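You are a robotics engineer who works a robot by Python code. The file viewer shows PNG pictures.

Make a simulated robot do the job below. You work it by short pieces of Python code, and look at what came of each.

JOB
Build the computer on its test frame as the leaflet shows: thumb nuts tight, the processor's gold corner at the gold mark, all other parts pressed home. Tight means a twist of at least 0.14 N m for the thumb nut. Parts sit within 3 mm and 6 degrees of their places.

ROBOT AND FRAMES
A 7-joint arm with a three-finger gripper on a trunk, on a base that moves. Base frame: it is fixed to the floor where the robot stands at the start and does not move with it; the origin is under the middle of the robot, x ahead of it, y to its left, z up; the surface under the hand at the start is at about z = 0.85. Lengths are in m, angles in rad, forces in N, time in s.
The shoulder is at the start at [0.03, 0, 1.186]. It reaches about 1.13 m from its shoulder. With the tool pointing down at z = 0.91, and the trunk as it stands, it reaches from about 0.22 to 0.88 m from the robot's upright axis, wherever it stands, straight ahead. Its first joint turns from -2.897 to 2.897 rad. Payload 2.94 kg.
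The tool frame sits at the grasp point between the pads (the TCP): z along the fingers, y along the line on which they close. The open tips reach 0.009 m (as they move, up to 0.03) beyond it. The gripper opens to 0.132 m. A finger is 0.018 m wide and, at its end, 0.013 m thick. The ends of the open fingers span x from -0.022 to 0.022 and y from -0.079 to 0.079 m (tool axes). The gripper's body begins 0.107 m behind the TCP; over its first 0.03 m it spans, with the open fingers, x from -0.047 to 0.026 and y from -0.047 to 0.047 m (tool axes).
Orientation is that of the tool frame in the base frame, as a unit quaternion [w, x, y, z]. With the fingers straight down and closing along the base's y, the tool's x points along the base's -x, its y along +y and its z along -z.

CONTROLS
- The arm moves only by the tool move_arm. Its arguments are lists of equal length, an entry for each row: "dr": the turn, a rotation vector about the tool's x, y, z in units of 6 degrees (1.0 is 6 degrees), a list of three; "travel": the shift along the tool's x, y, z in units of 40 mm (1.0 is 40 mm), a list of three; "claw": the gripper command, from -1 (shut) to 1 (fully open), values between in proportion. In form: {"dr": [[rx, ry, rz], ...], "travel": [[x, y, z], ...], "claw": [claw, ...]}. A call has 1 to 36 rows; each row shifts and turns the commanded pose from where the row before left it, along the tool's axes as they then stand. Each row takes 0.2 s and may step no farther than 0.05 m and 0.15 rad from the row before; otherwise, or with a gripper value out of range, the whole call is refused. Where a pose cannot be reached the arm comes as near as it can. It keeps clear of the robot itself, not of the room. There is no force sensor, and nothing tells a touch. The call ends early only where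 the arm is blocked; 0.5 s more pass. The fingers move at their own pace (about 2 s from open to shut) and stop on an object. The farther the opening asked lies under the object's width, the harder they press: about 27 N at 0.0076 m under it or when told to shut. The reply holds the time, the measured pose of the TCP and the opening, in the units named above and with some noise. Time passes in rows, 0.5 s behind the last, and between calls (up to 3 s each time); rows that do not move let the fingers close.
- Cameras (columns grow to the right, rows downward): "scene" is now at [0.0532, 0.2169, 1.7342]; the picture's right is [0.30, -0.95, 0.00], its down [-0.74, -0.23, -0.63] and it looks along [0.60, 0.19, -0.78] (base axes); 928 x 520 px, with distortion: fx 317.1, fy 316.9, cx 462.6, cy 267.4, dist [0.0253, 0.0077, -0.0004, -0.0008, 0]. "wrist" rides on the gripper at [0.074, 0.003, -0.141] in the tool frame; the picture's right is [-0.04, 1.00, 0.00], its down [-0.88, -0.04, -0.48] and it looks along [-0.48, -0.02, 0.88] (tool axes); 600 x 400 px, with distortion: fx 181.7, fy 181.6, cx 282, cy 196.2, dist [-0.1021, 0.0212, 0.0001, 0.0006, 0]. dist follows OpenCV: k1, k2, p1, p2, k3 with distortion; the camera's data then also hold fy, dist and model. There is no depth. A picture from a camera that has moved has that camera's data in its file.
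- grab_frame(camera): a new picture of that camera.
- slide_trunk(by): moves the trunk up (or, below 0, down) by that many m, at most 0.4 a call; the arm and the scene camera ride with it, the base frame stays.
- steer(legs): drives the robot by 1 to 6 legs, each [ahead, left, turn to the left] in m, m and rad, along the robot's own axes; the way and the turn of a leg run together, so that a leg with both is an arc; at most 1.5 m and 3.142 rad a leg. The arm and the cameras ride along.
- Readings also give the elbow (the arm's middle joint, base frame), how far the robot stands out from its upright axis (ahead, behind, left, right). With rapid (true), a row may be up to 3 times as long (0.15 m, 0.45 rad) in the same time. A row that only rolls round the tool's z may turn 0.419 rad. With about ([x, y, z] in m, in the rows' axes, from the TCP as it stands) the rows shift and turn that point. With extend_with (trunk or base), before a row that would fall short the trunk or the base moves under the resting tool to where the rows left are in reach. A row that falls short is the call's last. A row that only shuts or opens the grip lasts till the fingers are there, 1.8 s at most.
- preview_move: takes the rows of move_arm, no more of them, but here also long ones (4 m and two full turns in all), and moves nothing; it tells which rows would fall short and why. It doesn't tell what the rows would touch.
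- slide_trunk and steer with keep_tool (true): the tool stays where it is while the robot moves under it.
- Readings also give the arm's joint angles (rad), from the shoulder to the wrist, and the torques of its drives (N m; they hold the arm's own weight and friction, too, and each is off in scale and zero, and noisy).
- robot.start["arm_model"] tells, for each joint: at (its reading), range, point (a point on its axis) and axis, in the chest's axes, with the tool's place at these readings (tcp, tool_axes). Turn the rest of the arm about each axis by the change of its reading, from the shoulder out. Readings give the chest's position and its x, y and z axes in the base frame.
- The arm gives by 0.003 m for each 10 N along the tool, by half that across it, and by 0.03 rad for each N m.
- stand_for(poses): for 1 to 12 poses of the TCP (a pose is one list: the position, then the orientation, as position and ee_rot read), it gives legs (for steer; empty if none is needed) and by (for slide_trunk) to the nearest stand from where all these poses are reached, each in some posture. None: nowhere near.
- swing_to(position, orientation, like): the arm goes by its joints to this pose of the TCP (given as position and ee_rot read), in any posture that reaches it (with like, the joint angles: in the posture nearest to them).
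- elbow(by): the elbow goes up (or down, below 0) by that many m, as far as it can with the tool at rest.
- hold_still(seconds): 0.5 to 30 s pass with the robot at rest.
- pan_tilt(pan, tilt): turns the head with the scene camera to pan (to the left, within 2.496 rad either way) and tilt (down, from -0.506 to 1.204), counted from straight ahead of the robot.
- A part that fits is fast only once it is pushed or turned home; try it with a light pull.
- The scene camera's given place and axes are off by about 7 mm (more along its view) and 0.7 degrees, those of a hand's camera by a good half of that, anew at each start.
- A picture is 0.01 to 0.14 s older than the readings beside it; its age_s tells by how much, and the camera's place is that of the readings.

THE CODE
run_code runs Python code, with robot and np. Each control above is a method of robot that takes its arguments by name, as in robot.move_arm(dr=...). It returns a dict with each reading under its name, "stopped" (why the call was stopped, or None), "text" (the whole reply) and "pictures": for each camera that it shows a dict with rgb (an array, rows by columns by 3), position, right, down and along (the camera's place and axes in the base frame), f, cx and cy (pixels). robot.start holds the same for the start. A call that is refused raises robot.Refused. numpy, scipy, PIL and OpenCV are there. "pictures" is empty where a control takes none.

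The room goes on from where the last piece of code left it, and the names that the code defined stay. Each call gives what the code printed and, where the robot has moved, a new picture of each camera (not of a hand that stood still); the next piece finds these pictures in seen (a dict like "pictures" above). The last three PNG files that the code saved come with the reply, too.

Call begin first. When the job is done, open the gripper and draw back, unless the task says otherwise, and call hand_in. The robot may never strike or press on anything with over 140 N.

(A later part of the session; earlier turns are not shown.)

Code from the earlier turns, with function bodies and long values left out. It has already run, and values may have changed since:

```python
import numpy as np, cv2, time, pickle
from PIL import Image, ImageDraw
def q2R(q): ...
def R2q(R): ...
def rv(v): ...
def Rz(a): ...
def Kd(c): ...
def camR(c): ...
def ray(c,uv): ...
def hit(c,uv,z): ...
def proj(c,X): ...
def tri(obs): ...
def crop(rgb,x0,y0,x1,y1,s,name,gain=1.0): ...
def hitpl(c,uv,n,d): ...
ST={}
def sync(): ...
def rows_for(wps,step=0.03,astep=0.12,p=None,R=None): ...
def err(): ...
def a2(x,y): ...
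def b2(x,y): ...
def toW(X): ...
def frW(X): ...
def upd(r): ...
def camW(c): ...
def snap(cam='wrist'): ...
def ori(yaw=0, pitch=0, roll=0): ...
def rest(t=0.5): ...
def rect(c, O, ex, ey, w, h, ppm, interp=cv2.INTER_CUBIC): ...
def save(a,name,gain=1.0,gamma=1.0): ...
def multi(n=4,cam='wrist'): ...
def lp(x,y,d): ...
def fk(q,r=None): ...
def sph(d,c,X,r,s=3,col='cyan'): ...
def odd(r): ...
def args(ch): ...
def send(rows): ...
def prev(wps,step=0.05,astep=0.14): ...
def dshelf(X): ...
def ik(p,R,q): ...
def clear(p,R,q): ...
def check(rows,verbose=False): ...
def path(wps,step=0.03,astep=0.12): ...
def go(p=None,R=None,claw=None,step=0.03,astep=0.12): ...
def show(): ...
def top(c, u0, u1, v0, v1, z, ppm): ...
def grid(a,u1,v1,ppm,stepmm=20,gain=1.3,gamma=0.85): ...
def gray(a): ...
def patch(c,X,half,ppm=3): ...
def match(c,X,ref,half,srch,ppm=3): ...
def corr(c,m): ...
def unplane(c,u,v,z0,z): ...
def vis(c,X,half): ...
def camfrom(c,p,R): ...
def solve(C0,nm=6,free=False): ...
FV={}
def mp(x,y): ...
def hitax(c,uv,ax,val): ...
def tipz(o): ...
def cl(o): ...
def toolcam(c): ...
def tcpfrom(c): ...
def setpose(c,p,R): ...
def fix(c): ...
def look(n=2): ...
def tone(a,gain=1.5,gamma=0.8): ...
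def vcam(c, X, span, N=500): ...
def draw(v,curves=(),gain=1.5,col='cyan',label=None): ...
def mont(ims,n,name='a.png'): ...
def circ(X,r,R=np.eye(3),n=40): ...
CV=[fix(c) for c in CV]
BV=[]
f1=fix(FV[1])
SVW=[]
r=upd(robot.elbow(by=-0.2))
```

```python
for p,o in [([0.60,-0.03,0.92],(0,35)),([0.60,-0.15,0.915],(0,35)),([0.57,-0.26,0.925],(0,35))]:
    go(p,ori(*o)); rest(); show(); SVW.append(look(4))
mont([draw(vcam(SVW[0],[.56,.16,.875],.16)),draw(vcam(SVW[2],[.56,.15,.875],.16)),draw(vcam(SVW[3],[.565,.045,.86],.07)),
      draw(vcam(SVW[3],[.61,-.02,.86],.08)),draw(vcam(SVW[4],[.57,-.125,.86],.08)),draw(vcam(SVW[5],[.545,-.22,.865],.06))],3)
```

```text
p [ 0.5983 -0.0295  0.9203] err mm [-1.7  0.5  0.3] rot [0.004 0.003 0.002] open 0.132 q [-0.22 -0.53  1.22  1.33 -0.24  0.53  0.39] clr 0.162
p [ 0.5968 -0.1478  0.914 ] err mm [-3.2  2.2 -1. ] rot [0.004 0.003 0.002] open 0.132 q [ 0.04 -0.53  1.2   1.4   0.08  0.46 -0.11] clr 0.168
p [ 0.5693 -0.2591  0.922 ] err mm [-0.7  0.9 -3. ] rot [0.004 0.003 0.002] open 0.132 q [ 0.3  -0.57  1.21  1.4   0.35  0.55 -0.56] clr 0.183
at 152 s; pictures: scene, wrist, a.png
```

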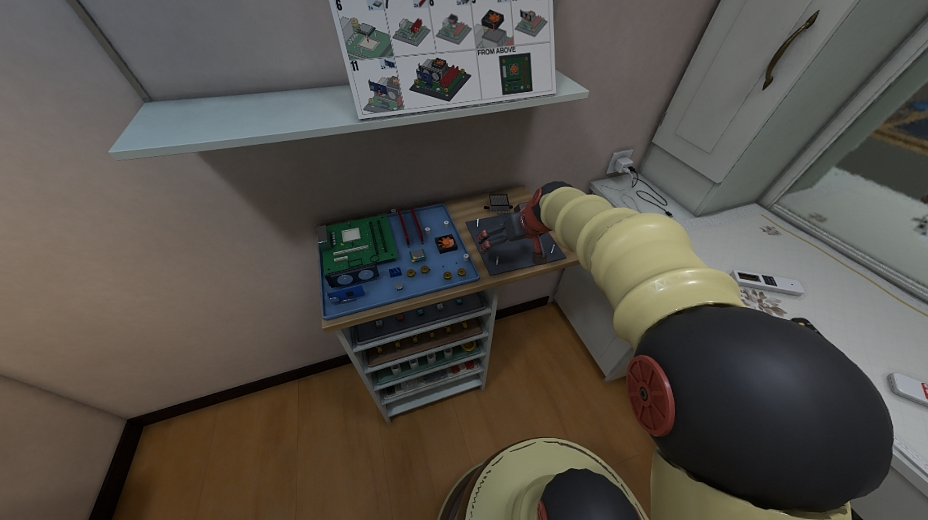

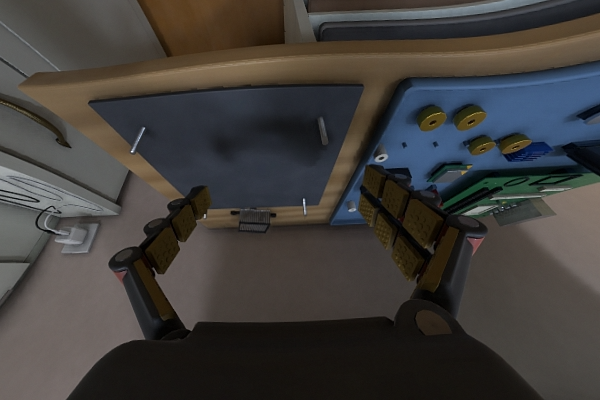

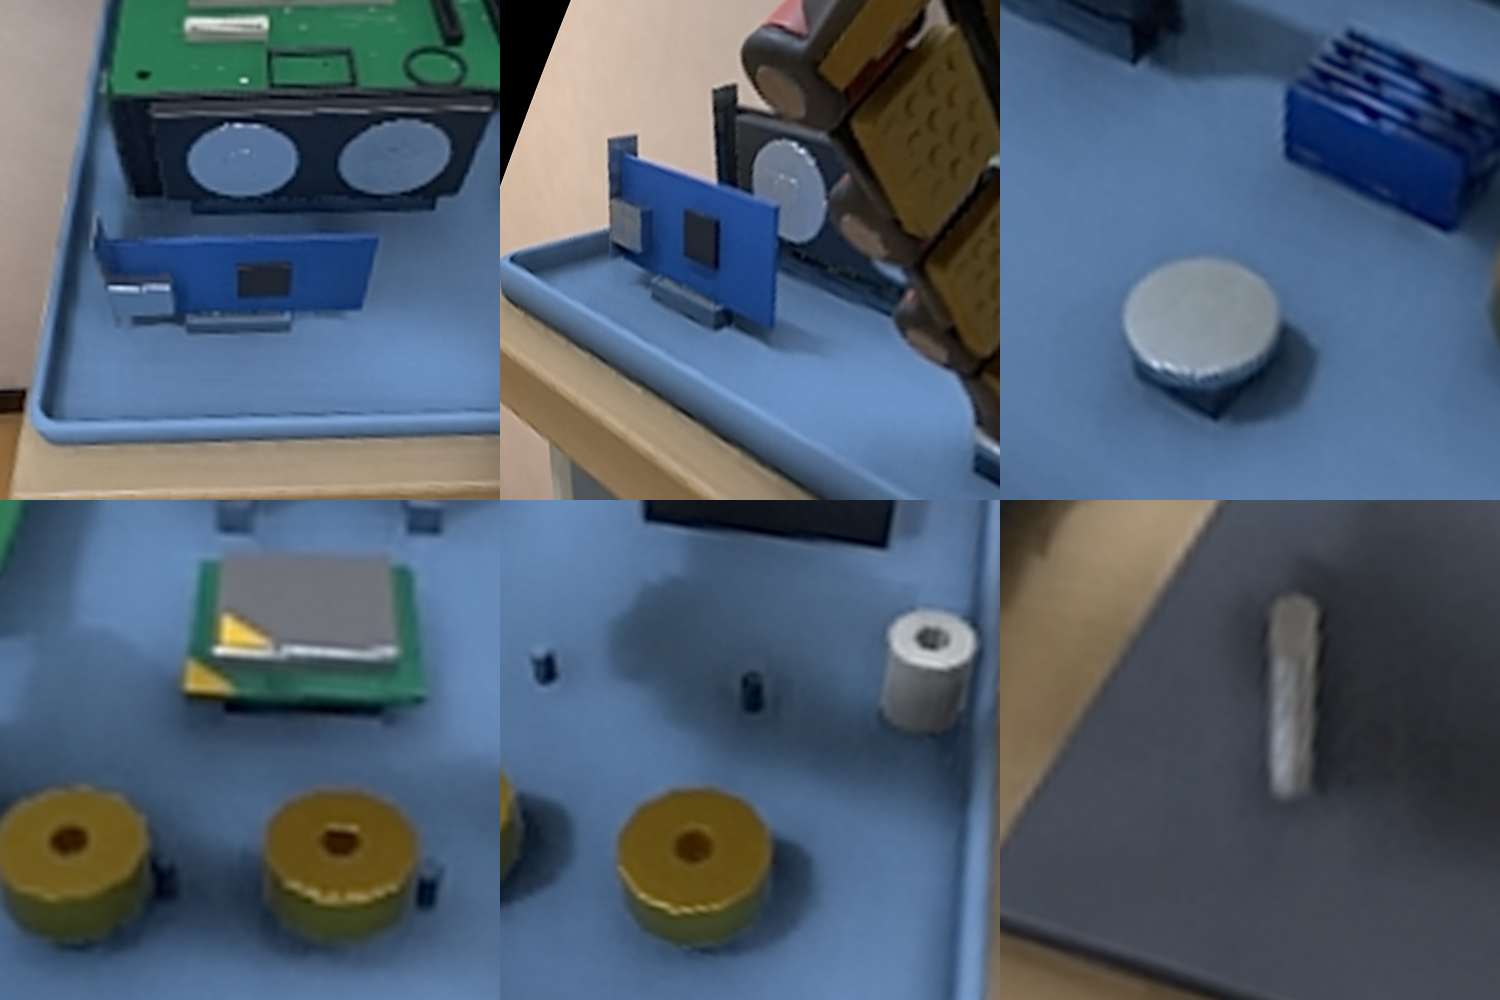

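```python
src=r'''
from scipy.ndimage import gaussian_filter1d
def BOX(cx,cy,z0,z1,sx,sy,mode='sil',solid=True): return ('box',cx,cy,z0,z1,sx,sy,mode,solid)
def CYL(cx,cy,z0,z1,r,mode='sil',solid=True): return ('cyl',cx,cy,z0,z1,r,mode,solid)
def RING(cx,cy,z,r): return ('ring',cx,cy,z,r)
def SEG(a,b,n=None): return ('seg',np.array(a,float),np.array(b,float),n)
def POLY(pts,z,n=None): return [SEG([*pts[i],z],[*pts[(i+1)%len(pts)],z],n) for i in range(len(pts))]
def RECT(cx,cy,z,sx,sy): return POLY([(cx-sx/2,cy-sy/2),(cx+sx/2,cy-sy/2),(cx+sx/2,cy+sy/2),(cx-sx/2,cy+sy/2)],z)
def nsamp(L): return int(np.clip(L/0.002,3,24))
class Obj:
    # par: dict in metres/rad with x,y,z,rx,ry,rz and dimensions; hand=True: pose is in the tool frame
    def __init__(s,name,fn,hand=False,**par):
        s.name=name; s.fn=fn; s.hand=hand; s.par=dict(x=0,y=0,z=0,rx=0,ry=0,rz=0); s.par.update(par); s.R0=np.eye(3)
    def pose(s,par=None):
        p=s.par if par is None else par
        return np.array([p['x'],p['y'],p['z']],float), rv([p['rx'],p['ry'],0])@Rz(p['rz'])@s.R0
    def wpose(s,c,par=None):
        t,R=s.pose(par)
        return (c['p']+c['R']@t,c['R']@R) if s.hand else (t,R)
    def copy(s,name=None):
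        o=Obj(name or s.name,s.fn,s.hand,**s.par); o.R0=s.R0.copy(); return o
    def __repr__(s): return s.name+' '+' '.join(f'{k}={np.degrees(v):.2f}d' if k in('rx','ry','rz') else f'{k}={v*1000:.2f}' for k,v in s.par.items())
def samples(o,c,par=None,cnt=None):
    par=o.par if par is None else par
    t,R=o.wpose(c,par); E=(c['position']-t)@R; P=[];T=[];V=[];out=[]; k=[0]
    def N(L):
        n=nsamp(L) if cnt is None else cnt[k[0]]
        k[0]+=1; out.append(n); return n
    def seg(a,b,v,n=None):
        L=np.linalg.norm(b-a); n=n or N(L); m=min(0.25,0.0012/max(L,1e-6)); s=m+(1-2*m)*(np.arange(n)+.5)/n
        P.append(a+np.outer(s,b-a)); T.append(np.tile((b-a)/max(L,1e-9),(n,1))); V.append(np.full(n,bool(v)))
    for g in o.fn(par):
        if g[0]=='seg': seg(g[1],g[2],True,g[3])
        elif g[0]=='ring':
            n=2*N(g[4]*3.2)+4; a=np.arange(n)*2*np.pi/n; rad=np.c_[np.cos(a),np.sin(a),0*a]
            P.append(np.array(g[1:4])+g[4]*rad); T.append(np.c_[-np.sin(a),np.cos(a),0*a]); V.append(np.full(n,E[2]>g[3]))
        elif g[0]=='cyl':
            _,cx,cy,z0,z1,r,mode,_=g
            if mode=='none': continue
            n=2*N(r*3.2)+4; a=np.arange(n)*2*np.pi/n; rad=np.c_[np.cos(a),np.sin(a),0*a]
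            for z,sg in((z1,1),(z0,-1)):
                X=np.array([cx,cy,z])+r*rad; f1=np.full(n,(E[2]-z)*sg>0); f2=((E-X)*rad).sum(1)>0
                v=(f1^f2) if mode=='sil' else (f1|f2)
                if mode=='side' or (mode in('top','topside') and sg<0): v=v&False
                if mode=='tip': v=(f1^f2)&(sg>0)
                P.append(X); T.append(np.c_[-np.sin(a),np.cos(a),0*a]); V.append(v)
            d=np.hypot(E[0]-cx,E[1]-cy); a0=np.arctan2(E[1]-cy,E[0]-cx); b=np.arccos(min(1,r/max(d,1e-9)))
            for sg in(1,-1):
                x,y=cx+r*np.cos(a0+sg*b),cy+r*np.sin(a0+sg*b); seg(np.array([x,y,z0]),np.array([x,y,z1]),mode!='top' and d>0.15*abs(E[2]))
        elif g[0]=='box':
            _,cx,cy,z0,z1,sx,sy,mode,_=g
            if mode=='none': continue
            lo=np.array([cx-sx/2,cy-sy/2,z0]); hi=np.array([cx+sx/2,cy+sy/2,z1])
            for ax in range(3):
                i,j=[a for a in range(3) if a!=ax]
                for si in(0,1):
                    for sj in(0,1):
                        a=lo.copy(); a[i]=(lo,hi)[si][i]; a[j]=(lo,hi)[sj][j]; b=a.copy(); b[ax]=hi[ax]
                        f1=(E[i]-a[i])*(2*si-1)>0; f2=(E[j]-a[j])*(2*sj-1)>0; istop=(j==2 and sj==1); isbot=(j==2 and sj==0)
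                        v={'sil':f1^f2,'all':f1|f2,'top':istop and (f1|f2),'topsil':istop and (f1^f2),'nobot':(f1|f2) and not isbot,'silnobot':(f1^f2) and not isbot}[mode]
                        if hi[ax]-lo[ax]<0.004: v=False
                        seg(a,b,v)
    if not P: return np.zeros((0,3)),np.zeros((0,3)),np.zeros(0,bool),out
    return t+np.vstack(P)@R.T,np.vstack(T)@R.T,np.concatenate(V),out
def occluded(X,c,objs,own=None):
    occ=np.zeros(len(X),bool)
    for o in objs:
        t,R=o.wpose(c); E=(c['position']-t)@R; Y=(X-t)@R; D=E-Y; D=D/np.linalg.norm(D,axis=1)[:,None]; D=np.where(abs(D)<1e-9,1e-9,D)
        mg=-0.0004 if o is own else 0.0008; t0=0.0012 if o is own else 0.003
        for g in o.fn(o.par):
            if g[0] not in('box','cyl') or not g[-1]: continue
            za=(g[3]-min(mg,0)-Y[:,2])/D[:,2]; zb=(g[4]+min(mg,0)-Y[:,2])/D[:,2]; a=np.minimum(za,zb); b=np.maximum(za,zb)
            if g[0]=='box':
                for i in(0,1):
                    h=g[5+i]/2+mg; p=(g[1+i]-h-Y[:,i])/D[:,i]; q=(g[1+i]+h-Y[:,i])/D[:,i]; a=np.maximum(a,np.minimum(p,q)); b=np.minimum(b,np.maximum(p,q))
            else:
                W=Y[:,:2]-np.array(g[1:3]); A=(D[:,:2]**2).sum(1); B=(W*D[:,:2]).sum(1); Cc=(W**2).sum(1)-(g[5]+mg)**2; ds=B*B-A*Cc; sq=np.sqrt(np.maximum(ds,0))
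                a=np.maximum(a,(-B-sq)/A); b=np.where(ds>0,np.minimum(b,(-B+sq)/A),-1)
            occ|=(b>np.maximum(a,t0))
    return occ
def handmask(c):
    if 'mask' in c: return c['mask']
    H,W=np.asarray(c['rgb']).shape[:2]; m=np.ones((H,W),np.uint8)
    if W==600:
        o=c['open']; tz=tipz(o); tc=toolcam(c)
        def hull(pts): cv2.fillConvexPoly(m,cv2.convexHull(np.round(proj(tc,np.array(pts))).astype(np.int32)),0)
        for sg,xa,xb in((-1,-.0095,.0105),(1,-.022,.0235)):
            hull([[x,sg*(o/2+y),z] for x in(xa,xb) for y,z in((0,tz),(.013,tz),(0,tz-.075),(.018,tz-.075))])
            hull([[x,sg*(o/2+y),z] for x in(xa-.001,xb+.001) for y,z in((.005,tz-.015),(.023,tz-.015),(.005,tz-.075),(.028,tz-.075))])
            hull([[x,sg*y,z] for x in(xa,xb) for y,z in((o/2+.002,tz-.07),(o/2+.026,tz-.075),(.018,-.104),(.045,-.104))])
        cv2.fillPoly(m,[np.array([(40,400),(110,335),(190,315),(390,310),(410,292),(450,300),(480,335),(560,400)])],0)
        m=cv2.erode(m,np.ones((3,3),np.uint8))
    m[:3]=0;m[-3:]=0;m[:,:3]=0;m[:,-3:]=0; c['mask']=m; return m
def measure(o,c,objs,srch):
    X,T,V,cnt=samples(o,c)
    if len(X)==0: return None
    d=X-c['position']; V=V&((d@c['along'])/np.linalg.norm(d,axis=1)>0.45); idx=np.where(V)[0]
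    if len(idx)==0: return None
    uv=np.atleast_2d(proj(c,X[idx])); m=handmask(c); H,W=m.shape
    ok=m[np.clip(np.round(uv[:,1]).astype(int),0,H-1),np.clip(np.round(uv[:,0]).astype(int),0,W-1)]>0
    idx=idx[ok]; uv=uv[ok]
    if len(idx)==0: return None
    ok=~occluded(X[idx],c,objs,o); idx=idx[ok]; uv=uv[ok]
    if len(idx)==0: return None
    tg=np.atleast_2d(proj(c,X[idx]+T[idx]*1e-4))-uv; tg/=np.linalg.norm(tg,axis=1)[:,None]+1e-12; n=np.c_[-tg[:,1],tg[:,0]]
    s=np.arange(-srch-2,srch+2.01,0.25); img=c.setdefault('f32',np.asarray(c['rgb'],np.float32)); pr=0
    for k in(-.7,0,.7):
        G=(uv+k*tg)[:,None,:]+s[None,:,None]*n[:,None,:]; pr=pr+cv2.remap(img,G[...,0].astype(np.float32),G[...,1].astype(np.float32),cv2.INTER_CUBIC)/3
    g=np.linalg.norm(gaussian_filter1d(pr,1.4,axis=1,order=1),axis=2)*4
    pk=np.zeros_like(g,bool); pk[:,1:-1]=(g[:,1:-1]>g[:,:-2])&(g[:,1:-1]>=g[:,2:]); pk&=abs(s)<=srch
    sc=np.where(pk,g*np.exp(-s**2/(2*(0.7*srch)**2)),0); j=sc.argmax(1); r=np.arange(len(j)); j=np.clip(j,1,len(s)-2)
    a,b,cc=g[r,j-1],g[r,j],g[r,j+1]; off=s[j]+0.25*0.5*(a-cc)/np.minimum(a-2*b+cc,-1e-9); ok=(sc.max(1)>0)&(b>3)
    if ok.sum()==0: return None
    return dict(idx=idx[ok],q=(uv+off[:,None]*n)[ok],n=n[ok],w=np.minimum(1,b[ok]/15),cnt=cnt)
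def resid(o,c,ms,par=None):
    X=samples(o,c,par,ms['cnt'])[0][ms['idx']]
    return ((np.atleast_2d(proj(c,X))-ms['q'])*ms['n']).sum(1)
def movecam(c,d):
    if 'p' in c:
        R=rv(d[3:])@c['R']; c2=setpose(c,c['p']+d[:3],R)
    else:
        c2=dict(c); c2['position']=c['position']+d[:3]; c2['right'],c2['down'],c2['along']=(rv(d[3:])@camR(c)).T
    return c2
def fit(views,objs,free={},freecam=True,srch=(3,2,1.2,1.0),occ=(),sp=0.0008,sr=0.0025,prior={},verbose=True,sig=0.35):
    # views are changed in place; free: {name: 'x y z ...'}
    keys=[(o,k) for o in objs for k in free.get(o.name,'').split()]; x0=[o.par[k] for o,k in keys]
    fc=[freecam]*len(views) if isinstance(freecam,bool) else freecam
    nv=6*len(views); n=nv+len(keys); allo=list(objs)+list(occ)
    for c in views: c.setdefault('d',np.zeros(6))
    for sr_ in srch:
        B=[(i,o,measure(o,c,allo,sr_)) for i,c in enumerate(views) for o in objs]; B=[b for b in B if b[2] is not None]
        L=[]
        for i,o,ms in B:
            c=views[i]; r=resid(o,c,ms); J=[];ix=[]
            if fc[i] and not o.hand:
                for k in range(6):
                    d=np.zeros(6); d[k]=1e-5; J.append((resid(o,movecam(c,d),ms)-r)/1e-5); ix.append(6*i+k)
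            for j,(oo,k) in enumerate(keys):
                if oo is o:
                    p=dict(o.par); p[k]+=1e-5; J.append((resid(o,c,ms,p)-r)/1e-5); ix.append(nv+j)
            L.append((r,np.array(J).T.reshape(len(r),len(ix)),np.array(ix,int),ms['w']))
        pw=np.r_[np.tile([1/sp]*3+[1/sr]*3,len(views)),[1/prior.get((o.name,k),0.1 if k in('rx','ry','rz') else 0.004) for o,k in keys]]
        pr=np.r_[np.concatenate([c['d'] for c in views]),[o.par[k]-a for (o,k),a in zip(keys,x0)]]
        dx=np.zeros(n)
        for it in range(5):
            H=np.diag(pw**2); g=pw**2*pr
            for r,J,ix,w in L:
                if len(ix)==0: continue
                e=r+J@dx[ix]; W=w/(1+(e/(0.3*sr_))**2)/sig**2/3
                H[np.ix_(ix,ix)]+=J.T@(J*W[:,None]); g[ix]+=J.T@(W*r)
            dx=-np.linalg.solve(H,g)
        for i,c in enumerate(views):
            if fc[i]: c.update(movecam(c,dx[6*i:6*i+6])); c['d']=c['d']+dx[6*i:6*i+6]
        for j,(o,k) in enumerate(keys): o.par[k]+=dx[nv+j]
    sd=np.sqrt(np.diag(np.linalg.inv(H))); st={}
    for (i,o,ms),(r,J,ix,w) in zip(B,L): st.setdefault(o.name,[]).append(r+J@dx[ix])
    if verbose:
        for o in objs:
            if o.name in st and (o.name in free or verbose>1):
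                e=np.concatenate(st[o.name]); print(o.name,' '.join((f'{k}={np.degrees(oo.par[k]):.2f}({np.degrees(sd[nv+j]):.2f})d' if k in('rx','ry','rz') else f'{k}={oo.par[k]*1000:.2f}({sd[nv+j]*1000:.2f})') for j,(oo,k) in enumerate(keys) if oo is o),'n',len(e),'med %.2f'%np.median(abs(e)))
    for i,c in enumerate(views): c['sd']=sd[6*i:6*i+6]
    return st
def overlay(c,objs,X,span,N=500,gain=1.5,label=None,occ=(),extra=(),mask=True):
    v=vcam(c,X,span,N); im=Image.fromarray(draw(v,extra,gain,label=label).copy()); d=ImageDraw.Draw(im)
    for o in objs:
        P,T,V,_=samples(o,c)
        if V.sum()==0: continue
        P=P[V];T=T[V]; k=(~occluded(P,c,list(objs)+list(occ),o))&((P-c['position'])@v['along']>0.02); P=P[k];T=T[k]
        if len(P)==0: continue
        e=span/N*2; a=np.atleast_2d(proj(v,P-T*e)); b=np.atleast_2d(proj(v,P+T*e))
        for p,q in zip(a,b): d.line([tuple(p),tuple(q)],fill='magenta' if o.hand else 'lime')
    return np.asarray(im)
'''
open('lib9.py','w').write(src); exec(src)
go([0.58,-0.2,0.97],ori(0,5))
TV=[]
for p,o in [([0.59,-0.30,0.95],(0,0)),([0.59,-0.07,0.95],(0,0)),([0.59,0.13,0.96],(0,0)),([0.70,0.13,0.95],(0,20)),([0.70,-0.07,0.94],(0,20)),([0.70,-0.3,0.94],(0,20))]:
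    go(p,ori(*o)); rest(); show(); TV.append(look(3))
grid(top(TV[1],0.48,0.72,-0.2,0.1,0.852,4),0.72,0.1,4).save('a.png')
grid(top(TV[3],0.61,0.87,-0.02,0.26,0.8715,4.5),0.87,0.26,4.5).save('b.png')
```

```text
p [ 0.588  -0.2998  0.9495] err mm [-2.   0.2 -0.5] rot [0.006 0.001 0.002] open 0.132 q [ 0.28  0.02  0.84  1.01  0.01  1.28 -0.29] clr 0.023
p [ 0.587  -0.067   0.9472] err mm [-3.   3.  -2.8] rot [0.004 0.001 0.002] open 0.132 q [-0.11 -0.04  0.83  1.09  0.    1.25  0.1 ] clr 0.024
p [0.5877 0.1301 0.9586] err mm [-2.3  0.1 -1.4] rot [0.004 0.001 0.002] open 0.132 q [-0.42  0.13  0.72  0.96  0.    1.33  0.41] clr 0.023
Traceback (most recent call last):
  File "code29", line 179, in <module>
    go(p,ori(*o)); rest(); show(); TV.append(look(3))
    ~~^^^^^^^^^^^
RuntimeError: shelf clearance 0.009 at row 1 [0.645 0.13  0.955]
at 162 s; pictures: scene, wrist
```

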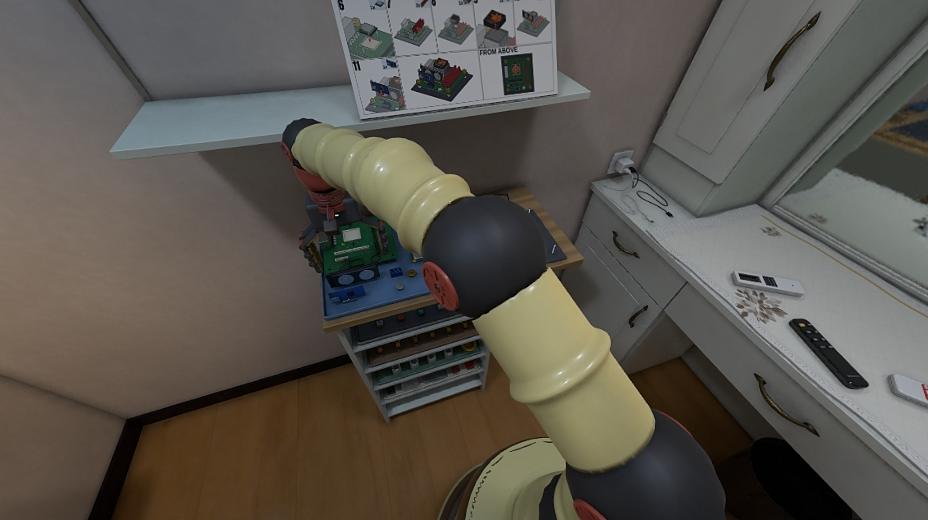

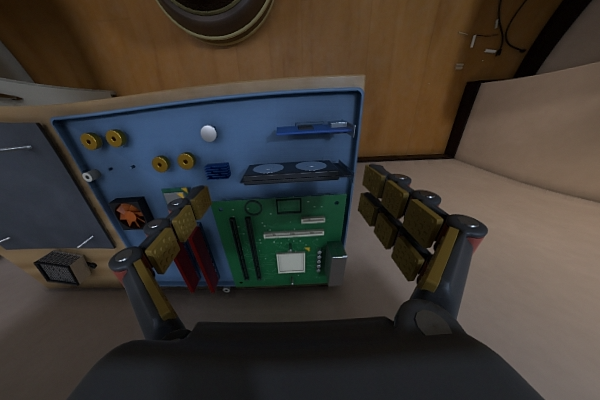

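```python
def recal(k=1.0):
    e,a=err(); ST['cp']=ST['cp']+k*e; ST['cR']=rv(k*a)@ST['cR']
ST['cp']=ST['cp']+np.array([-.002,.001,-.001]); ST['cR']=rv([.004,.002,.002])@ST['cR']
go([0.60,0.13,0.96],ori(0,22))
for p,o in [([0.70,0.13,0.95],(0,23)),([0.70,-0.07,0.94],(0,22)),([0.70,-0.3,0.94],(0,22))]:
    go(p,ori(*o)); rest(); show(); TV.append(look(3))
grid(top(TV[1],0.48,0.72,-0.2,0.1,0.852,4),0.72,0.1,4).save('a.png')
grid(top(TV[3],0.61,0.87,-0.02,0.26,0.8715,4.5),0.87,0.26,4.5).save('b.png')
```

```text
p [0.7024 0.1294 0.9477] err mm [ 2.4 -0.6 -2.3] rot [ 0.    -0.001 -0.003] open 0.132 q [-0.42  0.14  0.79  0.93 -0.2   0.91  0.51] clr 0.014
p [ 0.6989 -0.0716  0.9416] err mm [-1.1 -1.6  1.6] rot [-0.003 -0.004 -0.   ] open 0.132 q [-0.1  -0.    0.83  1.09 -0.05  0.83  0.13] clr 0.015
p [ 0.7008 -0.3002  0.9413] err mm [ 0.8 -0.2  1.3] rot [-0.003 -0.004 -0.   ] open 0.132 q [ 0.27  0.08  0.78  1.06  0.14  0.85 -0.35] clr 0.013
at 172 s; pictures: scene, wrist, a.png, b.png
```

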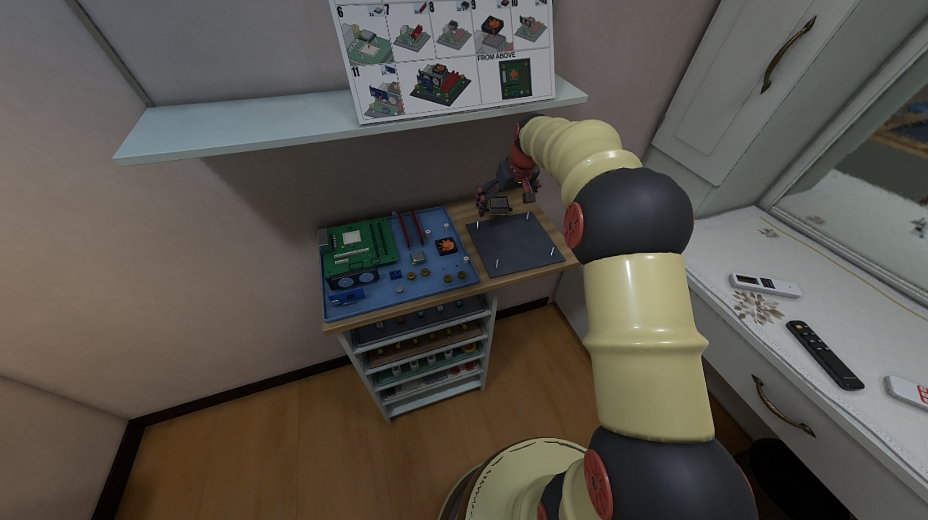

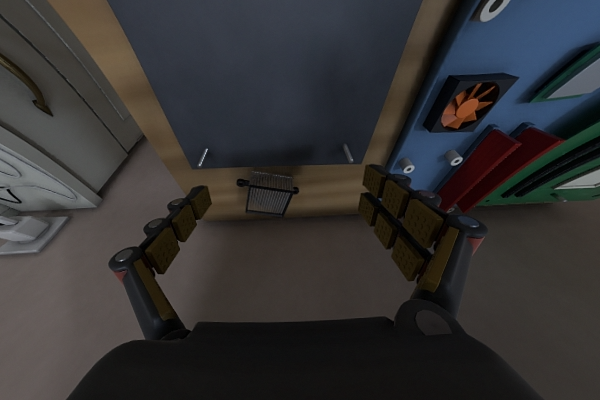

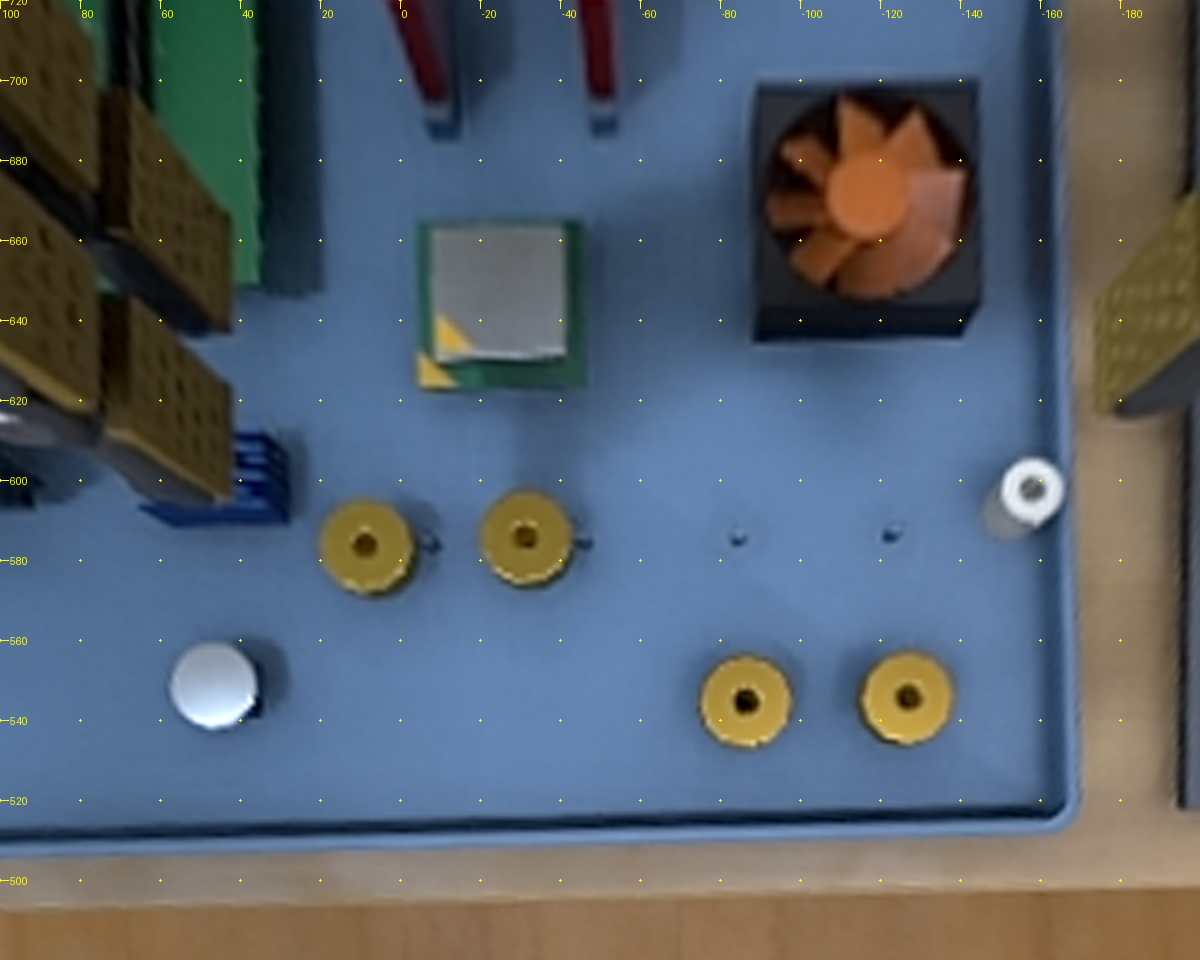

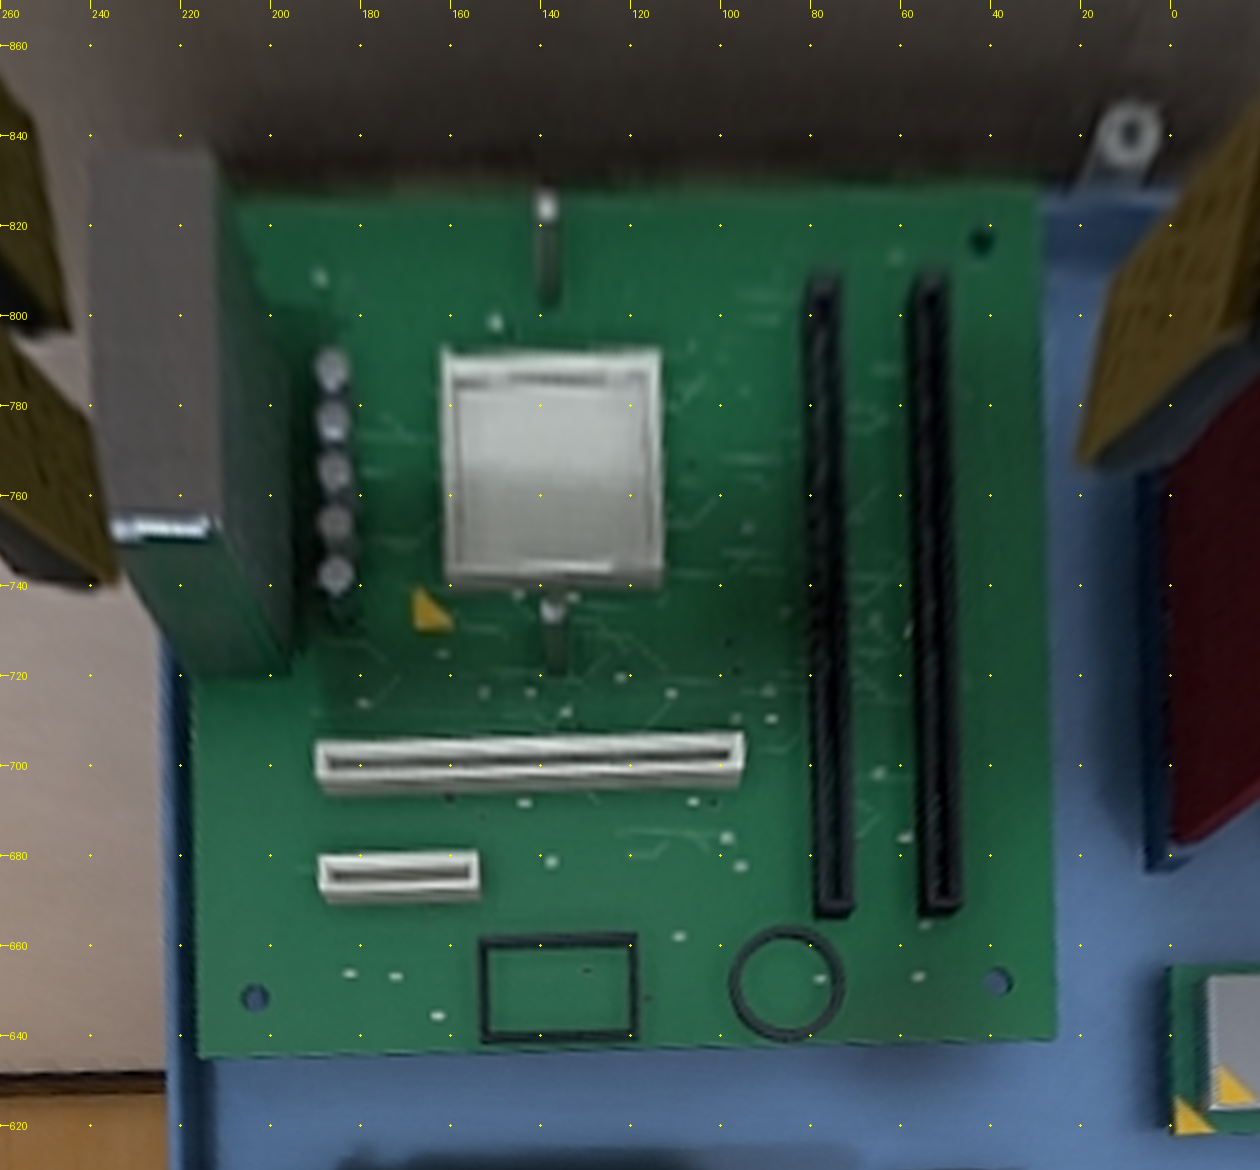

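```python
src=r'''
S4=[(-1,1),(-1,-1),(1,1),(1,-1)]  # FL FR BL BR
def m_frame(p):
    g=[BOX(0,0,-p['t'],0,p['s'],p['s'],'sil')]
    for a,b in S4: g.append(CYL(a*p['d'],b*p['d'],p.get('z0',0.002),p['h'],p['r'],'tip'))
    return g
def m_board(p):
    g=[BOX(0,0,-p['t'],0,p['s'],p['s'],'sil')]
    if not p.get('nuts'): g+=[RING(a*p['d'],b*p['d'],-p['t']*.25,p['rh']) for a,b in S4]
    g.append(BOX(p['iox'],p['ioy'],0,p['ioh'],p['iosx'],p['iosy'],'silnobot'))
    g.append(BOX(p['skx'],p['sky'],0,p['skh'],p['sks'],p['sks'],'sil'))
    g.append(BOX(p['ax'],p['ay'],0,p['slh'],p['slw'],p['al'],'sil'))
    g.append(BOX(p['bx'],p['by'],0,p['slh'],p['slw'],p['bl'],'sil'))
    for k in('r1y','r2y'): g.append(BOX(p['rx_'],p[k],0,p['rah'],p['rl'],p['rw'],'sil'))
    g.append(BOX(p['cx'],p['cy'],0,p['ch'],p['csx'],p['csy'],'sil',False))
    g.append(CYL(p['ex'],p['ey'],0,p['eh'],p['er'],'sil',False))
    for s in(-1,1): g.append(CYL(p['skx']+s*p['pd'],p['sky'],0.002,p['ph'],p['pr'],'tip'))
    g+=POLY([(p['tx'],p['ty']),(p['tx'],p['ty']-p['ts']),(p['tx']+p['ts'],p['ty'])],0)
    return g
def m_spacer(p): return [CYL(0,0,-p['h'],0,p['r'],'sil'),RING(0,0,0,p['rh'])]
def m_nut(p): return [CYL(0,0,-p['h'],0,p['r'],'sil'),RING(0,0,0,p['rh'])]
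def m_cell(p): return [CYL(0,0,-p['h'],0,p['r'],'sil')]
def m_cpu(p): return [BOX(0,0,-p['t'],0,p['s'],p['s'],'sil'),BOX(0,0,0,p['h'],p['s2'],p['s2'],'sil')]
def m_fan(p): return [BOX(0,0,-p['h'],0,p['s'],p['s'],'sil'),RING(0,0,0,p['r'])]
def m_box(p): return [BOX(0,0,-p['h'],0,p['sx'],p['sy'],'sil')]
def mk(name,fn,**k): return Obj(name,fn,**{a:(np.radians(v) if a in('rx','ry','rz') else v/1000) for a,v in k.items()})
'''
open('lib10.py','w').write(src); exec(src)
O={}
def add(o): O[o.name]=o; return o
add(mk('frame',m_frame,x=628,y=-307,z=853,rz=-0.8,s=224,t=3,d=82.5,h=31,r=2.2))
add(mk('board',m_board,x=733,y=123.5,z=871.5,rz=1.2,s=190,t=2,d=82.5,rh=3,iox=20,ioy=83,ioh=30,iosx=66,iosy=20,skx=31,sky=14,skh=3.5,sks=48,ax=-34,ay=19.5,slh=6,slw=8,al=93,bx=-57.5,by=49,bl=35,
   r1y=-46.5,r2y=-70,rx_=1,rah=6,rl=137,rw=8,cx=-82,cy=15,ch=2,csx=24,csy=35,ex=-82,ey=-36,eh=2,er=12.5,pd=40.5,ph=13,pr=2.2,tx=-1.5,ty=45.5,ts=8.5))
for n,x,y in [('nA',580.4,4),('nB',582,-33.2),('nC',544,-123),('nD',543.5,-85.3)]: add(mk(n,m_nut,x=x,y=y,z=865.5,h=10,r=10.8,rh=2.7))
for n,x,y,z in [('s1',732.4,-75.2,867),('s2',744.7,-136.7,867.5),('s3',593.8,-151.4,867.4),('s4',843,6.5,865.5)]: add(mk(n,m_spacer,x=x,y=y,z=z,h=15,r=7,rh=2.7))
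add(mk('cell',m_cell,x=548,y=42,z=862,h=3.2,r=10))
add(mk('cpu',m_cpu,x=639,y=-27,z=862,rz=0.5,t=2,s=40,h=4,s2=31))
add(mk('fan',m_fan,x=662,y=-113.5,z=867,rz=0.7,h=15,s=52,r=24))
add(mk('chip',m_box,x=597,y=42,z=867,rz=0.7,h=14,sx=19,sy=30))
OC=[mk('ram1',m_box,x=753,y=-9.5,z=887,rz=.7,h=35,sx=134,sy=6),mk('ram2',m_box,x=753,y=-50,z=887,rz=.7,h=35,sx=134,sy=6),mk('gpu',m_box,x=598,y=145,z=905,rz=.7,h=50,sx=14,sy=125),mk('nic',m_box,x=545,y=170,z=892,rz=.7,h=38,sx=8,sy=85),mk('rim',m_box,x=828,y=30,z=862,rz=.7,h=12,sx=4,sy=390)]
AV=CV+BV+SVW+TV
fr={n:'x y z' for n in O}; fr['frame']='x y z rz s'; fr['board']='x y z rz s'
for n in('cpu','fan','chip'): fr[n]='x y z rz'
t0=time.time(); fit(AV,list(O.values()),fr,srch=(3,2.5,2),occ=OC); print(time.time()-t0)
mont([overlay(TV[3],O.values(),[.73,.12,.87],.25,700,occ=OC),overlay(TV[1],O.values(),[.62,-.07,.86],.25,700,occ=OC)],2)
```

```text
Traceback (most recent call last):
  File "code31", line 32, in <module>
    add(mk('frame',m_frame,x=628,y=-307,z=853,rz=-0.8,s=224,t=3,d=82.5,h=31,r=2.2))
        ~~^^^^^^^^^^^^^^^^^^^^^^^^^^^^^^^^^^^^^^^^^^^^^^^^^^^^^^^^^^^^^^^^^^^^^^^^
TypeError: Obj.__init__() got multiple values for argument 's'
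at 172 s; pictures: none, as the robot has not moved
```

```python
t=open('lib9.py').read().replace("def __init__(s,name,fn,hand=False,**par):","def __init__(s,name,fn,hand=False,/,**par):"); open('lib9.py','w').write(t); exec(t)
O={}
def add(o): O[o.name]=o; return o
add(mk('frame',m_frame,x=628,y=-307,z=853,rz=-0.8,s=224,t=3,d=82.5,h=31,r=2.2))
add(mk('board',m_board,x=733,y=123.5,z=871.5,rz=1.2,s=190,t=2,d=82.5,rh=3,iox=20,ioy=83,ioh=30,iosx=66,iosy=20,skx=31,sky=14,skh=3.5,sks=48,ax=-34,ay=19.5,slh=6,slw=8,al=93,bx=-57.5,by=49,bl=35,
   r1y=-46.5,r2y=-70,rx_=1,rah=6,rl=137,rw=8,cx=-82,cy=15,ch=2,csx=24,csy=35,ex=-82,ey=-36,eh=2,er=12.5,pd=40.5,ph=13,pr=2.2,tx=-1.5,ty=45.5,ts=8.5))
for n,x,y in [('nA',580.4,4),('nB',582,-33.2),('nC',544,-123),('nD',543.5,-85.3)]: add(mk(n,m_nut,x=x,y=y,z=865.5,h=10,r=10.8,rh=2.7))
for n,x,y,z in [('s1',732.4,-75.2,867),('s2',744.7,-136.7,867.5),('s3',593.8,-151.4,867.4),('s4',843,6.5,865.5)]: add(mk(n,m_spacer,x=x,y=y,z=z,h=15,r=7,rh=2.7))
add(mk('cell',m_cell,x=548,y=42,z=862,h=3.2,r=10))
add(mk('cpu',m_cpu,x=639,y=-27,z=862,rz=0.5,t=2,s=40,h=4,s2=31))
add(mk('fan',m_fan,x=662,y=-113.5,z=867,rz=0.7,h=15,s=52,r=24))
add(mk('chip',m_box,x=597,y=42,z=867,rz=0.7,h=14,sx=19,sy=30))
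OC=[mk('ram1',m_box,x=753,y=-9.5,z=887,rz=.7,h=35,sx=134,sy=6),mk('ram2',m_box,x=753,y=-50,z=887,rz=.7,h=35,sx=134,sy=6),mk('gpu',m_box,x=598,y=145,z=905,rz=.7,h=50,sx=14,sy=125),mk('nic',m_box,x=545,y=170,z=892,rz=.7,h=38,sx=8,sy=85),mk('rim',m_box,x=828,y=30,z=862,rz=.7,h=12,sx=4,sy=390)]
AV=CV+BV+SVW+TV
fr={n:'x y z' for n in O}; fr['frame']='x y z rz s'; fr['board']='x y z rz s'
for n in('cpu','fan','chip'): fr[n]='x y z rz'
t0=time.time(); fit(AV,list(O.values()),fr,srch=(3,2.5,2),occ=OC); print(time.time()-t0)
mont([overlay(TV[3],O.values(),[.73,.12,.87],.25,700,occ=OC),overlay(TV[1],O.values(),[.62,-.07,.86],.25,700,occ=OC)],2)
```

```text
frame x=628.86(0.17) y=-309.42(0.15) z=854.00(0.16) rz=-0.88(0.03)d s=226.07(0.08) n 3950 med 0.31
board x=732.57(0.16) y=125.05(0.15) z=871.25(0.15) rz=1.09(0.03)d s=191.32(0.07) n 13783 med 0.35
nA x=580.61(0.14) y=4.37(0.14) z=865.35(0.15) n 1521 med 0.31
nB x=582.44(0.14) y=-33.50(0.14) z=865.32(0.15) n 1525 med 0.31
nC x=544.47(0.15) y=-123.89(0.15) z=865.35(0.15) n 1370 med 0.35
nD x=543.68(0.14) y=-85.58(0.15) z=865.38(0.15) n 1380 med 0.37
s1 x=731.00(0.15) y=-76.49(0.15) z=866.94(0.16) n 1081 med 0.17
s2 x=743.33(0.16) y=-137.74(0.15) z=866.89(0.16) n 1253 med 0.20
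s3 x=592.78(0.15) y=-152.27(0.15) z=867.24(0.16) n 1288 med 0.21
s4 x=847.92(0.30) y=6.17(0.19) z=863.57(0.24) n 620 med 0.52
cell x=547.93(0.15) y=41.80(0.15) z=862.80(0.16) n 884 med 0.24
cpu x=640.17(0.14) y=-27.00(0.14) z=861.81(0.15) rz=1.15(0.09)d n 3640 med 0.27
fan x=662.30(0.14) y=-114.17(0.14) z=867.01(0.15) rz=1.15(0.07)d n 4127 med 0.28
chip x=598.62(0.15) y=42.88(0.14) z=865.21(0.16) rz=0.88(0.16)d n 1560 med 0.33
42.571722984313965
at 172 s; pictures: a.png
```

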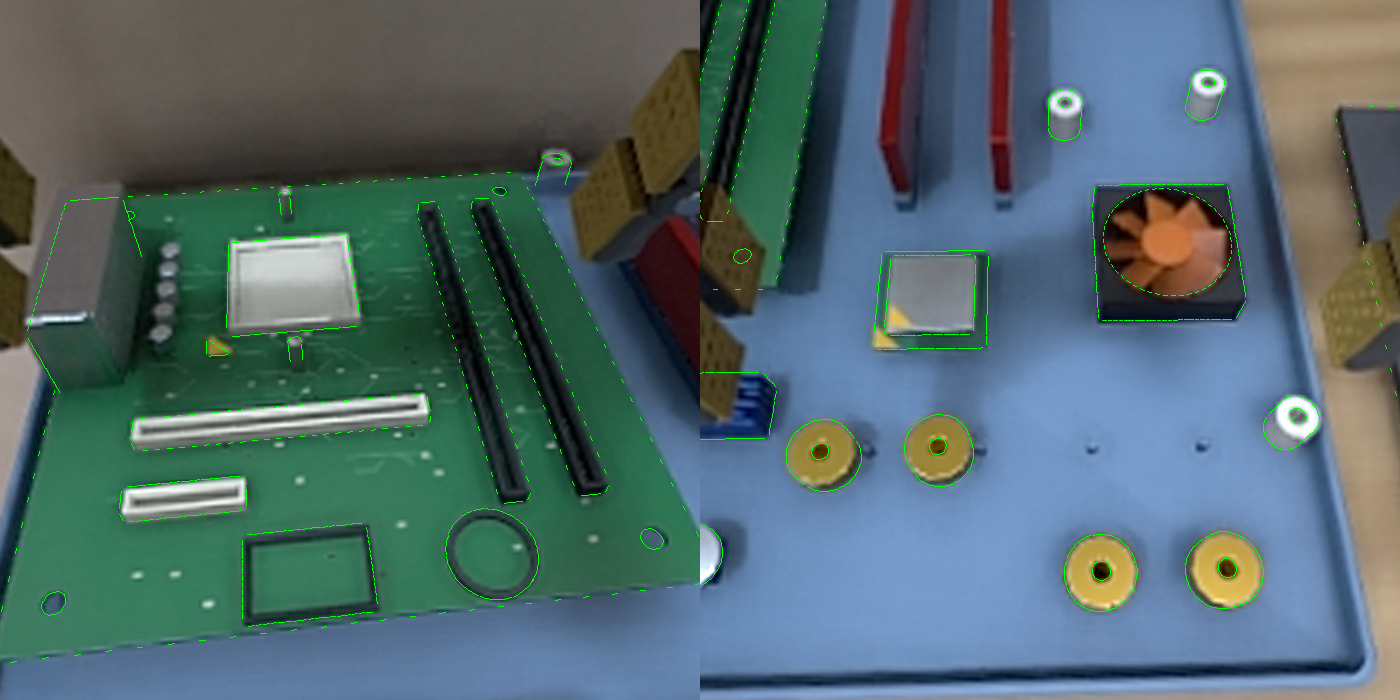

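```python
O['board'].par['ioh']=0.034
fr={n:' '.join(k for k in o.par if k not in('rx','ry') and not(k=='rz' and o.fn in(m_nut,m_spacer,m_cell))) for n,o in O.items()}
fr['board']+=' rx ry'; fr['frame']+=' rx ry'; fr['s4']='x y z'
t0=time.time(); fit(AV,list(O.values()),fr,srch=(2.5,1.5,1.0,1.0),occ=OC); print(time.time()-t0)
D=np.array([np.r_[c['d'][:3]@c['R'],c['d'][3:]@c['R']] for c in AV]); print('tool-frame mean',D.mean(0)*1000,D.std(0)*1000)
D=np.array([c['d'] for c in AV]); print('world mean',D.mean(0)*1000,D.std(0)*1000); print(np.round(D*1000,1))
```

```text
frame x=627.72(0.19) y=-307.30(0.26) z=857.39(0.26) rz=-0.95(0.03)d s=223.13(0.22) t=4.41(0.17) d=81.90(0.08) h=28.66(0.12) r=0.95(0.02) rx=-0.14(0.04)d ry=-0.02(0.04)d n 3861 med 0.16
board x=731.32(0.23) y=122.75(0.22) z=872.72(0.23) rz=1.22(0.03)d s=189.97(0.20) t=0.33(0.10) d=82.03(0.09) rh=2.80(0.04) iox=22.06(0.11) ioy=83.59(0.15) ioh=33.83(0.10) iosx=67.45(0.15) iosy=22.34(0.17) skx=30.15(0.07) sky=14.01(0.06) skh=4.80(0.08) sks=46.54(0.09) ax=-33.75(0.07) ay=20.06(0.09) slh=6.13(0.09) slw=7.19(0.06) al=90.95(0.18) bx=-57.82(0.08) by=48.55(0.11) bl=34.04(0.16) r1y=-45.07(0.07) r2y=-68.16(0.08) rx_=0.19(0.08) rah=5.53(0.07) rl=135.99(0.17) rw=7.26(0.05) cx=-81.81(0.10) cy=15.03(0.08) ch=2.43(0.13) csx=22.90(0.09) csy=34.83(0.13) ex=-81.80(0.10) ey=-35.02(0.07) eh=1.32(0.11) er=12.56(0.03) pd=41.06(0.08) ph=14.41(0.14) pr=2.39(0.05) tx=-0.87(0.14) ty=45.46(0.15) ts=9.45(0.23) rx=-0.07(0.03)d ry=0.07(0.03)d n 13679 med 0.14
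nA x=580.44(0.15) y=3.78(0.16) z=867.02(0.23) h=9.28(0.15) r=10.34(0.04) rh=2.72(0.05) n 1401 med 0.20
nB x=582.25(0.15) y=-33.73(0.15) z=867.09(0.23) h=9.15(0.15) r=10.34(0.03) rh=2.70(0.05) n 1411 med 0.19
nC x=544.56(0.15) y=-123.28(0.16) z=867.22(0.23) h=9.17(0.15) r=10.26(0.04) rh=2.72(0.05) n 1275 med 0.20
nD x=543.74(0.15) y=-85.39(0.15) z=867.27(0.23) h=9.39(0.15) r=10.21(0.04) rh=2.72(0.05) n 1284 med 0.20
s1 x=729.61(0.22) y=-76.50(0.16) z=868.99(0.23) h=16.60(0.16) r=6.85(0.04) rh=2.70(0.06) n 1068 med 0.13
s2 x=741.92(0.23) y=-137.28(0.17) z=869.03(0.23) h=16.77(0.14) r=6.83(0.04) rh=2.66(0.06) n 1221 med 0.14
s3 x=592.48(0.16) y=-151.56(0.17) z=869.24(0.23) h=16.59(0.15) r=6.84(0.03) rh=2.80(0.04) n 1240 med 0.14
s4 x=846.55(0.42) y=5.18(0.21) z=864.45(0.31) n 562 med 0.31
cell x=548.06(0.15) y=40.75(0.17) z=864.06(0.24) h=0.25(0.15) r=9.81(0.04) n 834 med 0.10
cpu x=639.56(0.17) y=-27.36(0.15) z=863.04(0.23) rz=1.17(0.10)d t=0.49(0.13) s=39.97(0.07) h=5.04(0.12) s2=29.91(0.07) n 3344 med 0.21
fan x=661.51(0.18) y=-113.96(0.15) z=869.02(0.22) rz=1.22(0.07)d h=15.86(0.07) s=51.93(0.06) r=24.29(0.03) n 4070 med 0.12
chip x=598.07(0.16) y=41.79(0.17) z=867.03(0.24) rz=0.85(0.17)d h=13.88(0.15) sx=17.69(0.07) sy=29.77(0.09) n 1395 med 0.16
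96.97910571098328
tool-frame mean [-0.024  -0.1458 -0.0002 -1.237  -0.8447  0.3905] [0.4236 0.4199 0.3874 1.2629 1.547  0.6279]
world mean [ 0.0104  0.0027 -0.03    0.2091 -0.1221  0.034 ] [0.4101 0.4612 0.3818 1.6627 1.7648 0.9165]
[[-0.4  0.   0.2  1.5 -0.1  0.2]
 [ 0.2  0.1  0.   0.9 -0.8 -0.6]
 [-0.  -1.  -0.4  2.5 -0.8  1.2]
 [-0.1  0.  -0.1  0.3  0.4  0. ]
 [ 0.1 -0.9 -0.2 -0.4  2.8 -0.5]
 [ 0.3  0.  -0.2 -1.7  1.5 -0.3]
 [-0.2  0.7 -0.3 -2.5  2.1 -0.1]
 [-0.4  0.7  0.3 -2.6  1.4 -0. ]
 [ 0.3  0.  -0.7 -0.2  4.9  1.1]
 [ 0.4  0.7 -0.1  0.6 -0.2 -0.6]
 [-0.4 -0.1  0.3 -1.7 -0.1 -0.3]
 [ 0.3  0.   0.3 -2.8  0.8 -0.7]
 [-0.4 -0.1 -0.  -0.7  0.8 -0.5]
 [-0.1  1.  -0.8 -2.7  2.9 -0.9]
 [-0.1  0.2 -0.1 -4.  -0.4 -0.1]
 [ 0.8  0.4  0.4 -0.5  0.5 -1. ]
 [ 0.   0.4 -0.2  1.2  0.4 -1.6]
 [ 0.5 -0.6  0.3  0.5 -0.5  0.3]
 [ 0.8  0.2  0.1  1.3  0.   0.5]
 [-0.1 -0.9  0.4  2.  -1.7  1.3]
 [ 0.3 -0.2 -0.6  0.6  0.4  1.3]
 [-0.1  0.   0.2  1.6 -0.6  0.6]
 [-0.1  0.3 -0.1  2.2 -0.8  1.6]
 [-1.2 -0.4 -0.   1.4 -1.9  2.2]
 [-0.5  0.2  0.1  0.2 -3.1  1. ]
 [-0.2  0.4 -1.2  2.5 -4.   1.2]
 [ 0.  -0.7  0.1  1.1 -3.1  0.9]
 [-0.   0.5 -0.1  0.9 -2.2 -0.6]
 [ 0.6 -0.4  0.2 -0.3 -1.1 -0.6]
 [ 0.8 -0.1  0.6  0.3 -2.  -1.2]
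 [ 0.2  0.   0.5  1.1 -0.1 -0.9]
 [-0.3  0.2  0.5  1.3  0.1  0. ]
 [-0.1 -0.2 -0.1  1.  -0.3 -0.7]
 [-0.3 -0.4 -0.3  2.3  0.8 -1.2]]
at 172 s; pictures: none, as the robot has not moved
```

```python
fo=O['frame']
def stud(i,z=0):
    t,R=fo.pose(); a,b=S4[i]; return t+R@np.array([a*fo.par['d'],b*fo.par['d'],z])
ims=[overlay(c,[fo],stud(i,.012),.05,350) for c,i in [(SVW[5],0),(SVW[5],1),(BV[0],2),(BV[0],3),(TV[0],0),(TV[0],1),(TV[5],2),(TV[5],3)]]
s4=O['s4']; X4=s4.pose()[0]
ims+=[overlay(c,[s4],X4,.05,350,gain=2.5) for c in (BV[3],BV[4],TV[3],CV[6])]
mont(ims,4)
```

```text
at 172 s; pictures: a.png
```

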